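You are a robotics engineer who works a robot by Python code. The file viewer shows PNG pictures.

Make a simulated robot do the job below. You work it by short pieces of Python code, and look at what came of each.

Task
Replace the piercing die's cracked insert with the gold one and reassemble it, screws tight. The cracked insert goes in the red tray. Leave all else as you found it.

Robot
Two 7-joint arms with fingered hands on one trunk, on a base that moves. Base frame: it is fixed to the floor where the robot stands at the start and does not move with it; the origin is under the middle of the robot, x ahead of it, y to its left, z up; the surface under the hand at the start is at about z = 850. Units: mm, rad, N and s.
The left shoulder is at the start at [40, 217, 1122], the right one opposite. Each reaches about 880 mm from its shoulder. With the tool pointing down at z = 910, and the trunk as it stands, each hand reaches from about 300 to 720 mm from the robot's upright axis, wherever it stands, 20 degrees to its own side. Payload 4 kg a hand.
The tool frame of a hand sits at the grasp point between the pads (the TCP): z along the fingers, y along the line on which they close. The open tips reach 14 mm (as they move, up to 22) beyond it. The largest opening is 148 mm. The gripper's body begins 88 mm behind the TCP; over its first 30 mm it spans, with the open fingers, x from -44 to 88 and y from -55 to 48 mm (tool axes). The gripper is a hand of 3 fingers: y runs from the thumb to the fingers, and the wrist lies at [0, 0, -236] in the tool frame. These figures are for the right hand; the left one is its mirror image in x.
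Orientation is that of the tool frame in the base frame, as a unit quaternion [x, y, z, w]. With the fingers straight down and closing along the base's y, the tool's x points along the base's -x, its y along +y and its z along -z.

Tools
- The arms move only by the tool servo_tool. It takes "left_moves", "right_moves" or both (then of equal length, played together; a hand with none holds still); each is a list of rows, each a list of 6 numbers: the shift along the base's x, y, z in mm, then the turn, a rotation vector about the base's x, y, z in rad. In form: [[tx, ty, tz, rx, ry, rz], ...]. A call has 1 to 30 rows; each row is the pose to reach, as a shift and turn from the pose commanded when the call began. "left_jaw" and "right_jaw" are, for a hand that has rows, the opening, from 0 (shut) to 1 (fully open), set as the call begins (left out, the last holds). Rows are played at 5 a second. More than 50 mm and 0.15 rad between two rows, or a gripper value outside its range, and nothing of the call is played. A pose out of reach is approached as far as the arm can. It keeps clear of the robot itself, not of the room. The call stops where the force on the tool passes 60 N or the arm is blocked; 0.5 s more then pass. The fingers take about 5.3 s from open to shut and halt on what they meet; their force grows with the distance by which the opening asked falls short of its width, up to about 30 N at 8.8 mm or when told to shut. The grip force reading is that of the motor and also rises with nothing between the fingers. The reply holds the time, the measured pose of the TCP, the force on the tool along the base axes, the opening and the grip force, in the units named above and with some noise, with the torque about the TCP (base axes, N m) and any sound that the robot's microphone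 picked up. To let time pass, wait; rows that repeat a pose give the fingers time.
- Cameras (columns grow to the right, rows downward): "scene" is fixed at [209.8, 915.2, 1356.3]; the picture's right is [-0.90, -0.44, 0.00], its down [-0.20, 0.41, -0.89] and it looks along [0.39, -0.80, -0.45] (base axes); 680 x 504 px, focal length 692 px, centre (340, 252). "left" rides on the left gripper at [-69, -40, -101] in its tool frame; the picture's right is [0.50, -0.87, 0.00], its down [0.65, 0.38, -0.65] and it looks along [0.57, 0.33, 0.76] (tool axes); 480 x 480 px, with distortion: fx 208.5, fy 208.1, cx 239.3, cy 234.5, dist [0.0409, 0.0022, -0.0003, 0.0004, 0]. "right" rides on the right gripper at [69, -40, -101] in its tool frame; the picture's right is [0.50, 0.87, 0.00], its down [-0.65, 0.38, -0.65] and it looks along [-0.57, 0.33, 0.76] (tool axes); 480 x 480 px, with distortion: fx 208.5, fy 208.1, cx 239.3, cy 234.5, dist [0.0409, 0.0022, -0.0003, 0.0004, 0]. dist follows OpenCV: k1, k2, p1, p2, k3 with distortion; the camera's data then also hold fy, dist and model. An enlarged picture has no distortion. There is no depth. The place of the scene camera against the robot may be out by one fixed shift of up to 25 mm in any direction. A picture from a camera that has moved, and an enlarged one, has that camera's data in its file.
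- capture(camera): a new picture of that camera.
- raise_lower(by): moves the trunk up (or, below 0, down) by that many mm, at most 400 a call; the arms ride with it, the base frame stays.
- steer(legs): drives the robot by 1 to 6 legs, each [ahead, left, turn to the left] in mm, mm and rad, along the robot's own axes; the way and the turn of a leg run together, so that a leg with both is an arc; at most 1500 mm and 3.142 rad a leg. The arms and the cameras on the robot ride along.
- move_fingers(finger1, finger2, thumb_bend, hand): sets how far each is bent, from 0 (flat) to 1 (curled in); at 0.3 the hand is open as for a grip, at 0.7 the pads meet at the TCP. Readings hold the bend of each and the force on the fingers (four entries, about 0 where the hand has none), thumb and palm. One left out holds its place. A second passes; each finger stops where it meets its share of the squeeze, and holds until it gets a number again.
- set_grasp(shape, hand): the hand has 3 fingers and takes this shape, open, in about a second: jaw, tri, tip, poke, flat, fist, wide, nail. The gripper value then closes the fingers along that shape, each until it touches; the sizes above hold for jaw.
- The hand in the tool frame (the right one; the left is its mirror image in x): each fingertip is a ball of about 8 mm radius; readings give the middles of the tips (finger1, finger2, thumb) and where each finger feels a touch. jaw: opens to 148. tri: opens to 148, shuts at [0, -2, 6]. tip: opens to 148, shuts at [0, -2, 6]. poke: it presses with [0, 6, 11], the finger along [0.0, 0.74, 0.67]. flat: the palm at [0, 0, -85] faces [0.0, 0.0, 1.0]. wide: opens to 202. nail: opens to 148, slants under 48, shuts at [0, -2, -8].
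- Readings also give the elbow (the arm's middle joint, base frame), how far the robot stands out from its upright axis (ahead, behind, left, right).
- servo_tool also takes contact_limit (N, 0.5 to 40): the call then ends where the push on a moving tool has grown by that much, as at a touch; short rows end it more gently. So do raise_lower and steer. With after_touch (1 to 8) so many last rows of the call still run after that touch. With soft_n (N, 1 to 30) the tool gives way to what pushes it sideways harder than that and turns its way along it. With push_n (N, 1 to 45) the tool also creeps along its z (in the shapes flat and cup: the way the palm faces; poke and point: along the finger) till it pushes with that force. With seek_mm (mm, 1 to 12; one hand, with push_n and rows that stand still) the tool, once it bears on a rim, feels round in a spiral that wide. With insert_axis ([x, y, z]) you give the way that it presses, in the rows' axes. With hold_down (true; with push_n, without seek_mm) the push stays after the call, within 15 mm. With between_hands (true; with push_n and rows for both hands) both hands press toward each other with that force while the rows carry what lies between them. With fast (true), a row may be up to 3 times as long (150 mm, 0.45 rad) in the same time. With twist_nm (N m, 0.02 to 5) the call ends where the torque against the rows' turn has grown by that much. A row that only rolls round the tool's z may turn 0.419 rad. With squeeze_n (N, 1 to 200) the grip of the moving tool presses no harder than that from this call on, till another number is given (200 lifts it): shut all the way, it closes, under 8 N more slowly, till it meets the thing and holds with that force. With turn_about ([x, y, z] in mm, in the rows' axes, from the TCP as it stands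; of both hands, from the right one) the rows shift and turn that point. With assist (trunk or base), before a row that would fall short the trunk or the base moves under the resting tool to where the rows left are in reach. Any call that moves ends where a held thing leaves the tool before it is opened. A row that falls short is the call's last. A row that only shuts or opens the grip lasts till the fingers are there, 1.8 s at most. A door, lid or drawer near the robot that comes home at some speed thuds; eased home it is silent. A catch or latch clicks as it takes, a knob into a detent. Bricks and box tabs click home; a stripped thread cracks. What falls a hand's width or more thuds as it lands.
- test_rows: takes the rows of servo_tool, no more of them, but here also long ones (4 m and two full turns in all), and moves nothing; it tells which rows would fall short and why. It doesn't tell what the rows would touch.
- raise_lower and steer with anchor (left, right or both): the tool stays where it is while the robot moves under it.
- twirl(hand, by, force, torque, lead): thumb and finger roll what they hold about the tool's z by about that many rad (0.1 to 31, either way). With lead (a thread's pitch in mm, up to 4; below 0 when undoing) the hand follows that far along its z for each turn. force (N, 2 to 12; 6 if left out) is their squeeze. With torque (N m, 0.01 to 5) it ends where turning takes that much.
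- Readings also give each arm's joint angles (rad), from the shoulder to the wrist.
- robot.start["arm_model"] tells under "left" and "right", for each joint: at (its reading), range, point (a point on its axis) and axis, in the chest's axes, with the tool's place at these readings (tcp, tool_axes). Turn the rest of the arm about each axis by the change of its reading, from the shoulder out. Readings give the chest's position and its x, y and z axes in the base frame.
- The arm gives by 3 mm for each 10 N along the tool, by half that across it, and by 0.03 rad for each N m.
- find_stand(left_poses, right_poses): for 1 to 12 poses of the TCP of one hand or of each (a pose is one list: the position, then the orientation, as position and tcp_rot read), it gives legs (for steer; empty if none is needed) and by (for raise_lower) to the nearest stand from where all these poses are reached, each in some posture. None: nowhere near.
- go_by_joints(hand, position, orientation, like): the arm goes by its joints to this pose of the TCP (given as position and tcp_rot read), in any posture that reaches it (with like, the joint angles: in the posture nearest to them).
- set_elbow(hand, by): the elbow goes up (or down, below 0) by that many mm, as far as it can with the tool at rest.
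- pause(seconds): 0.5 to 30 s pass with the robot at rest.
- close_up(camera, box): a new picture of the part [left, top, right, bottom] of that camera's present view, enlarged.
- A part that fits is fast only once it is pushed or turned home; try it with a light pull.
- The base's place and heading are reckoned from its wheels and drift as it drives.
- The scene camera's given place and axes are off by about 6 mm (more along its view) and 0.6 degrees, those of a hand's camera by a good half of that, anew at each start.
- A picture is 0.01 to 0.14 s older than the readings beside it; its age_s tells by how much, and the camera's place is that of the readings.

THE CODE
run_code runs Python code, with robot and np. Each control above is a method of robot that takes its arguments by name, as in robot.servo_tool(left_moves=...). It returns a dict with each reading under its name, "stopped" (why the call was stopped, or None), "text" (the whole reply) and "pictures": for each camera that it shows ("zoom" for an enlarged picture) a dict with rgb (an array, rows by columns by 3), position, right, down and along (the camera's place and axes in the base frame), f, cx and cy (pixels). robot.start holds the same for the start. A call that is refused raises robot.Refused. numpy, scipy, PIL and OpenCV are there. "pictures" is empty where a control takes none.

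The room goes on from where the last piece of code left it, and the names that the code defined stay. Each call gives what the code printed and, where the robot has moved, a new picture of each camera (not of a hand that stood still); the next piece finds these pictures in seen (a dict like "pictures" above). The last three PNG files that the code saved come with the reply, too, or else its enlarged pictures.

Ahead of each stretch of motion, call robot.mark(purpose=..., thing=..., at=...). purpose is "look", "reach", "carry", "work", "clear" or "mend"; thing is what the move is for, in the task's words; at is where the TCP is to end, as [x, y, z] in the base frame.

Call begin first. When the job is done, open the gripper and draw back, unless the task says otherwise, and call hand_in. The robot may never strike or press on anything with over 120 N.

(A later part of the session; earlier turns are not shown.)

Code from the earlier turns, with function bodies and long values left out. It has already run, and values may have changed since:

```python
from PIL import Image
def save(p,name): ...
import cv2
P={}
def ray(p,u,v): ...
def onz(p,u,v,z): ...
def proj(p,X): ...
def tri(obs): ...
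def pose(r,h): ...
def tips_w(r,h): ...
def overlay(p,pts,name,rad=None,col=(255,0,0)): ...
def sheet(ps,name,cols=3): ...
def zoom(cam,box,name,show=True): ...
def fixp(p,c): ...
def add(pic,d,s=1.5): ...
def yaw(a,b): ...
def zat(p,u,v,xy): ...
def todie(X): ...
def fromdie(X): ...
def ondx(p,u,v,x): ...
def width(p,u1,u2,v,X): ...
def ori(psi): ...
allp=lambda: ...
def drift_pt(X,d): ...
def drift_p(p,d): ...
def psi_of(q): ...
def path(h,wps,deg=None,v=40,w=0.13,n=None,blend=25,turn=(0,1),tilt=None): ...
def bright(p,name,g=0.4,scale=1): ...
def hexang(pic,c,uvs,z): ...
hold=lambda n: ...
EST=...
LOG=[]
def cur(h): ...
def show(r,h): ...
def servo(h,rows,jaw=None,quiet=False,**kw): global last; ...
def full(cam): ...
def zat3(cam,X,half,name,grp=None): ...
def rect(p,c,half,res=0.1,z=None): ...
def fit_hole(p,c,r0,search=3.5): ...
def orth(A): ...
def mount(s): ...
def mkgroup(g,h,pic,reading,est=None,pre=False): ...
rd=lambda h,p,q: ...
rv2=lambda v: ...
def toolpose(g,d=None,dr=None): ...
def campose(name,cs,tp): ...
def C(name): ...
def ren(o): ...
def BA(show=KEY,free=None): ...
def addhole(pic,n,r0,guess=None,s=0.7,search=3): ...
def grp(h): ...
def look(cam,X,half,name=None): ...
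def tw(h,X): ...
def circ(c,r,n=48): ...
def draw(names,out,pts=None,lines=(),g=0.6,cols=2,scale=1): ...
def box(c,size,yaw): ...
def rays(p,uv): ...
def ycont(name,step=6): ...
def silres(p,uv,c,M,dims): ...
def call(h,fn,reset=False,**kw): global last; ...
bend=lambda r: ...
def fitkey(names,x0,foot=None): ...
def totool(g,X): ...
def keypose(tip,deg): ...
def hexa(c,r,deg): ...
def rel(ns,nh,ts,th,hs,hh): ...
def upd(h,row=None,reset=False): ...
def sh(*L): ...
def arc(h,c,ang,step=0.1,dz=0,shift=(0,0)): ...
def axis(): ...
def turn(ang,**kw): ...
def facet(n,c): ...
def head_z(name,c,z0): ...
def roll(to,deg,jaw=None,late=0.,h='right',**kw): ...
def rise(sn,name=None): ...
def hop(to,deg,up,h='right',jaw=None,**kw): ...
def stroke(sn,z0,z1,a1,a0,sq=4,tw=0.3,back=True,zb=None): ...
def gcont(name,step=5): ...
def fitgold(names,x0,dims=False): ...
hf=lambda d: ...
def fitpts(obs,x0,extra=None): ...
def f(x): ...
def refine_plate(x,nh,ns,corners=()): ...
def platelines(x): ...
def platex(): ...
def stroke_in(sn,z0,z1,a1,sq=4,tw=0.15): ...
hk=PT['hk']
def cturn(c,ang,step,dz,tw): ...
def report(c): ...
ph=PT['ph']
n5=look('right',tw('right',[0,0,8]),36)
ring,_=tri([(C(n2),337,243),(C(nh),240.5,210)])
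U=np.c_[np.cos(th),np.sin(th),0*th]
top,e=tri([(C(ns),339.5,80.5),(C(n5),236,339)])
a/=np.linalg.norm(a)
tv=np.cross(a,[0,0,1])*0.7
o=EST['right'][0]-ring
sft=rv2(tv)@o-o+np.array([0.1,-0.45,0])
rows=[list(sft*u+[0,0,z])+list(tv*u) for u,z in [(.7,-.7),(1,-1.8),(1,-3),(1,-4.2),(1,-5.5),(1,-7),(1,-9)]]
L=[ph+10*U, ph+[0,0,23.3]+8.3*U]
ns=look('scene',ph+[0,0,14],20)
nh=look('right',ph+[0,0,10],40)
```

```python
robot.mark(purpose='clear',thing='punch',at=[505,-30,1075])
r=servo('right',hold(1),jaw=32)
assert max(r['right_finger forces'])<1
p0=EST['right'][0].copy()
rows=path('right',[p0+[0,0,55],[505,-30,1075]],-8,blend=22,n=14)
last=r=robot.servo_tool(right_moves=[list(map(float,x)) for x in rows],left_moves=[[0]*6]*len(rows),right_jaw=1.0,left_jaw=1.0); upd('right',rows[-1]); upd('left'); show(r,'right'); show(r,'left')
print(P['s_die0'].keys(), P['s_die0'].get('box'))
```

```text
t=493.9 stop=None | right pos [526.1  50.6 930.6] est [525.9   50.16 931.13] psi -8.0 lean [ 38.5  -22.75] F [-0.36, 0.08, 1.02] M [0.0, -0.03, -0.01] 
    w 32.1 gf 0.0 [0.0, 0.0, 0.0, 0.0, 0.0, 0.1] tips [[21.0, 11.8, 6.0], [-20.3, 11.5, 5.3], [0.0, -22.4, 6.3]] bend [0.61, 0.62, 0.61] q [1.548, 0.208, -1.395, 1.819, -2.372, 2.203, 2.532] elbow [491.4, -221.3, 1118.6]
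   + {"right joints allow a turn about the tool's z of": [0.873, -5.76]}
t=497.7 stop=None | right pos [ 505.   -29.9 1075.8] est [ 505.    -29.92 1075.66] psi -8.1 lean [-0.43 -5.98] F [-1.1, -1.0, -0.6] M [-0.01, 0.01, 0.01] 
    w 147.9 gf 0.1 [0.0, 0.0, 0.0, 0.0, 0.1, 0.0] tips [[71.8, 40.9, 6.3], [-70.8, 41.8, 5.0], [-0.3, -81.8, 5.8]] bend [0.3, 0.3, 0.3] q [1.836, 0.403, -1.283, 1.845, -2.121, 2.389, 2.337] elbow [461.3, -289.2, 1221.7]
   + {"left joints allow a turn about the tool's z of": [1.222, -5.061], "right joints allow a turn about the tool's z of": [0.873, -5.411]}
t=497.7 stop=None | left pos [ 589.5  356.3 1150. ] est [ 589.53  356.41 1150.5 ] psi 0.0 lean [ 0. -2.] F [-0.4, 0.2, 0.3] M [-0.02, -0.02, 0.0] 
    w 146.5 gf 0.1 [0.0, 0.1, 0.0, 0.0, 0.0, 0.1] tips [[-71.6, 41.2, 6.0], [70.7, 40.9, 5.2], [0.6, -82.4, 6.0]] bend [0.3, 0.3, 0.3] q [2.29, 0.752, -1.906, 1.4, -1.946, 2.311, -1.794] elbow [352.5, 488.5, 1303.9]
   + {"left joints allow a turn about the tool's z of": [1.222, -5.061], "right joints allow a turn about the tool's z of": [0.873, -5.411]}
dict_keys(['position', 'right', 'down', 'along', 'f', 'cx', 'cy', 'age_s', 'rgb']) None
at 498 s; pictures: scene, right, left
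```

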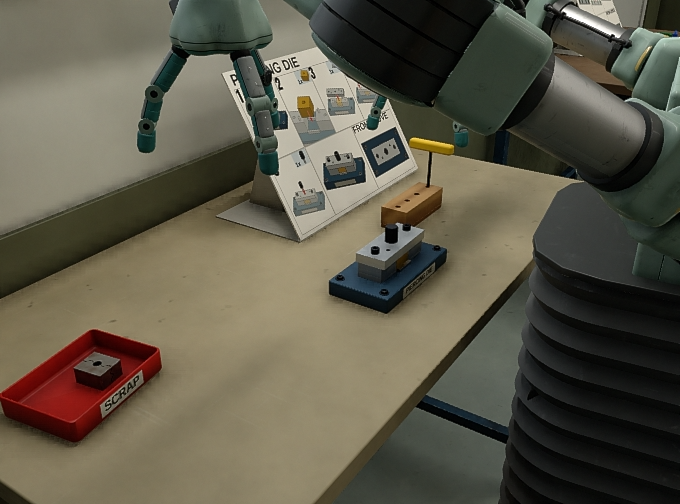

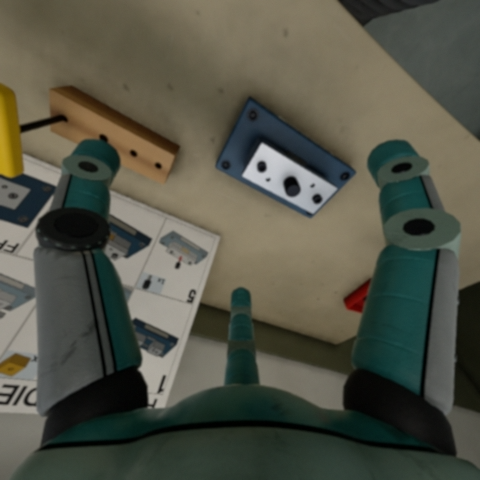

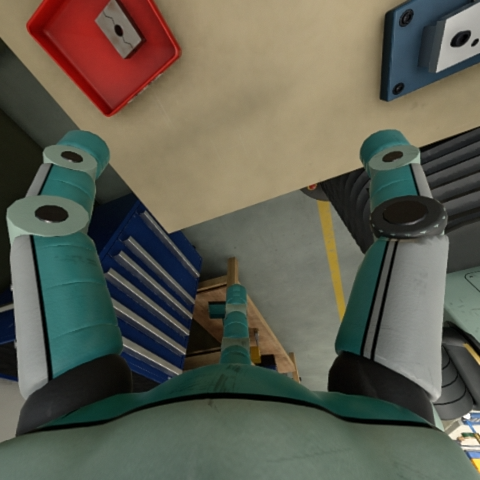

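```python
def rewarp(src,dst):
    a,b=P[src],P[dst]; K=lambda p:np.array([[p['f'],0,p['cx']],[0,p['f'],p['cy']],[0,0,1]]); M=lambda p:np.array([p['right'],p['down'],p['along']],float)
    H=K(b)@M(b)@np.linalg.inv(M(a))@np.linalg.inv(K(a)); im=np.asarray(b['rgb'])
    return cv2.warpPerspective(np.asarray(a['rgb']).astype(np.uint8),H,(im.shape[1],im.shape[0]),flags=cv2.INTER_CUBIC),im.astype(np.uint8)
n1=look('scene',ph+[0,0,-2],34); n2=look('scene',hk+[0,30,20],55); n3=look('scene',ph+[0,0,10],20)
rowsI=[np.hstack(rewarp('s_die0',n1)),np.hstack(rewarp('s_top0',n3)),np.hstack(rewarp('s_blk0',n2))]
Image.fromarray(((np.vstack(rowsI)/255.)**.65*255).astype(np.uint8)).save('a.png')
now=robot.capture(camera='scene')['pictures']['scene']['rgb']
Image.fromarray(np.hstack([np.asarray(P['s0']['rgb']),np.asarray(now)]).astype(np.uint8)).save('b.png')
n4=look('right',ph,50); draw(['s_lf1','s_lf2',n4],'c.png',None,g=0.7)
```

```text
c.png ['s_lf1', 's_lf2', 'r497.7_326']
at 498 s; pictures: a.png, b.png, c.png
```

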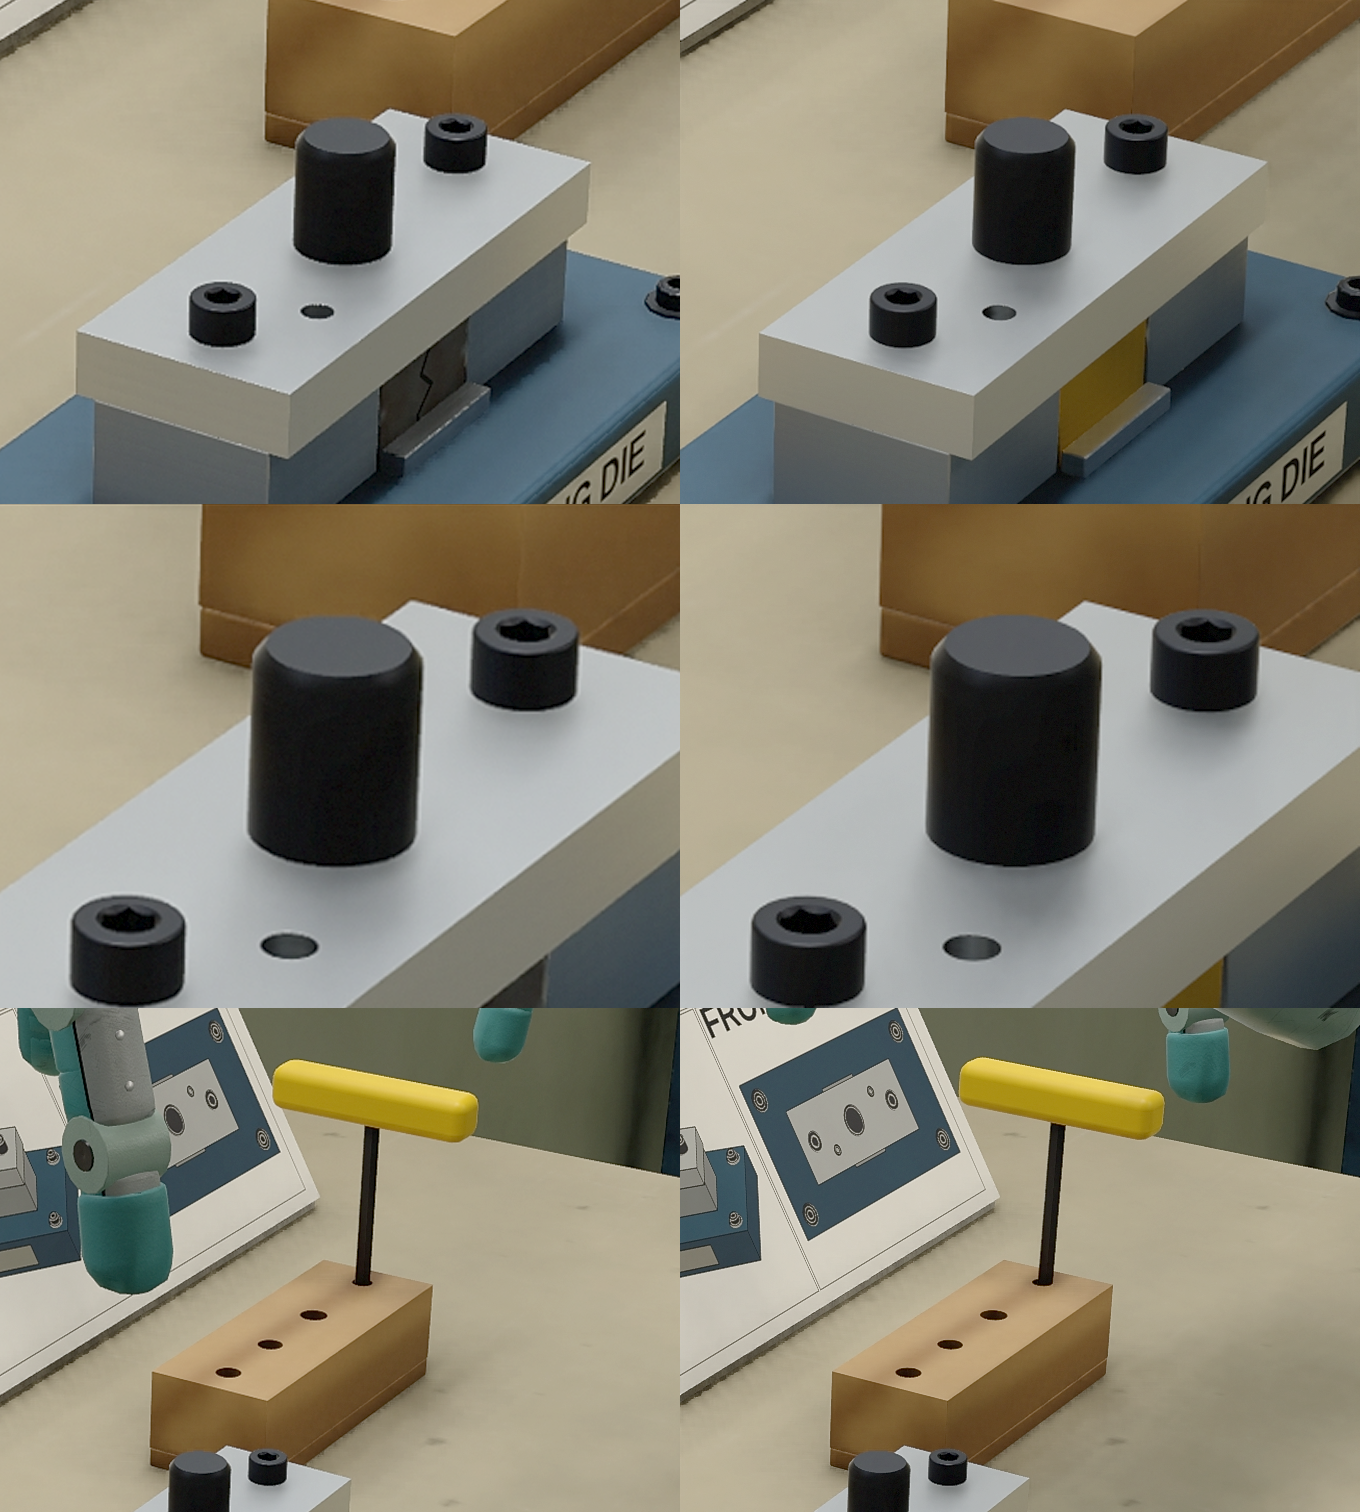

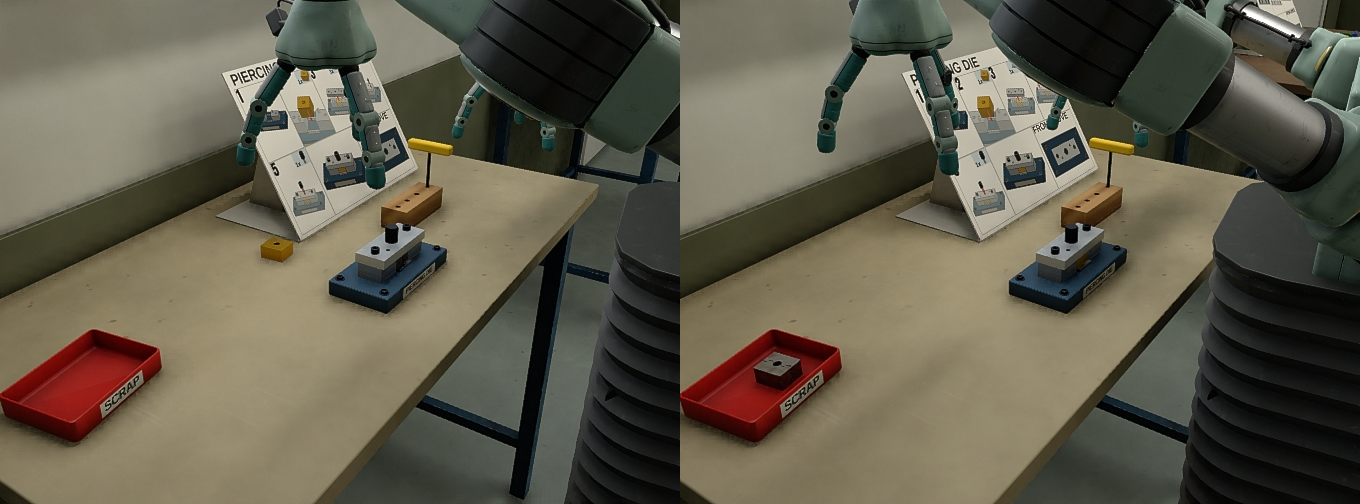

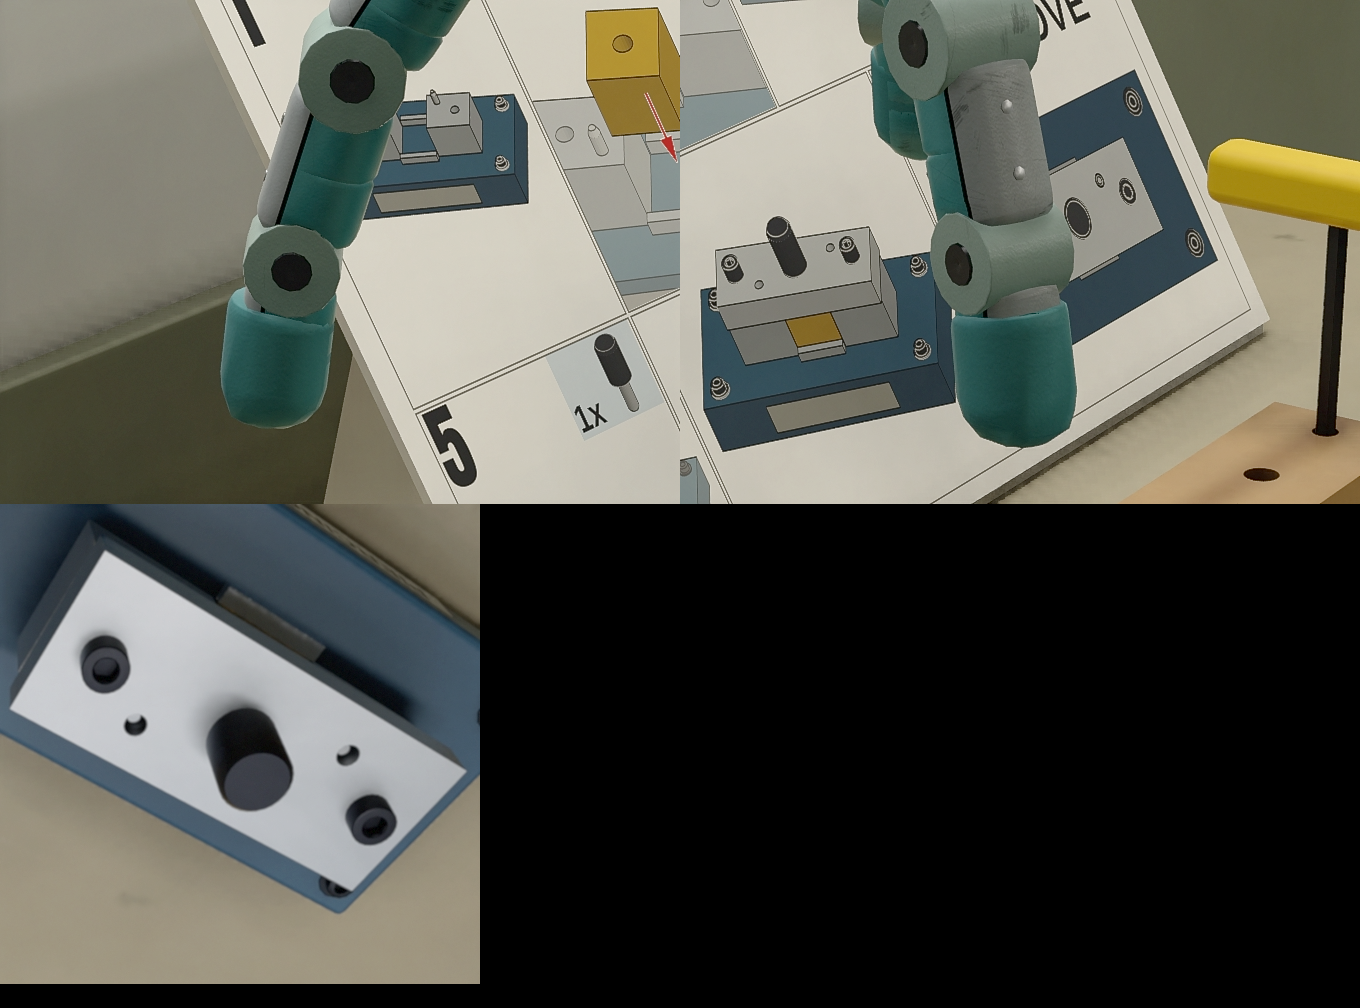

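```python
a=robot.close_up(camera='scene',box=[270,45,410,149])['pictures']['zoom']['rgb']; b=robot.close_up(camera='right',box=[0,190,225,415])['pictures']['zoom']['rgb']
Image.fromarray(np.asarray(a).astype(np.uint8)).save('a.png'); Image.fromarray(np.asarray(b).astype(np.uint8)[::-1,::-1]).save('b.png')
print(sorted({k for l in LOG for k in l if 'sound' in k.lower() or 'hear' in k.lower()}), [(l['time'],x) for l in LOG for x in l['text'].split('\n') if any(w in x.lower() for w in ['sound','heard','thud','crack','click'])])
print(max(np.linalg.norm(l[h+'_force']) for l in LOG for h in ['left','right']))
```

```text
[] []
8.782368700982667
at 498 s; pictures: a.png, b.png
```

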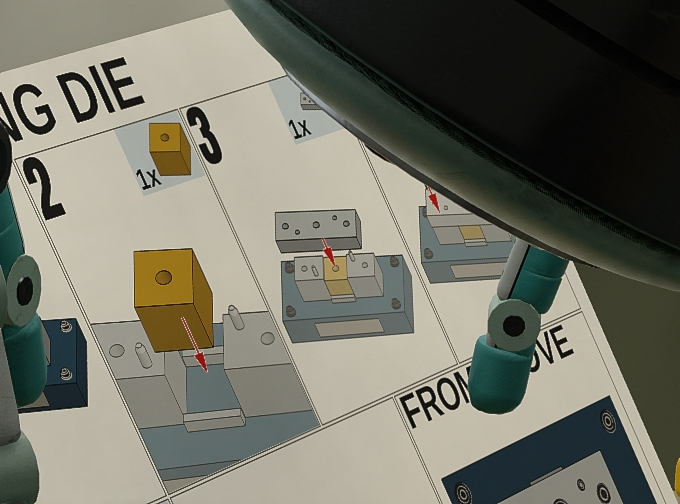

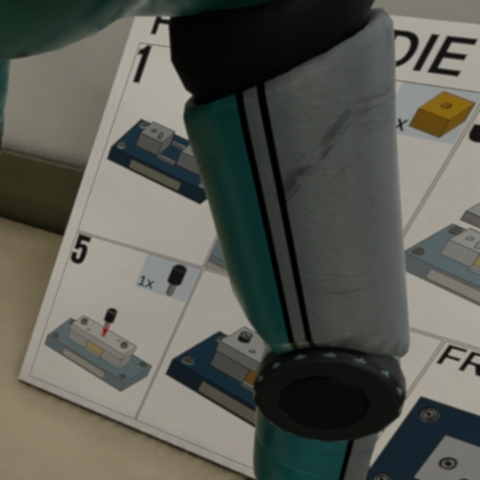

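Request:
hand_in()

```text
Handed in.
```

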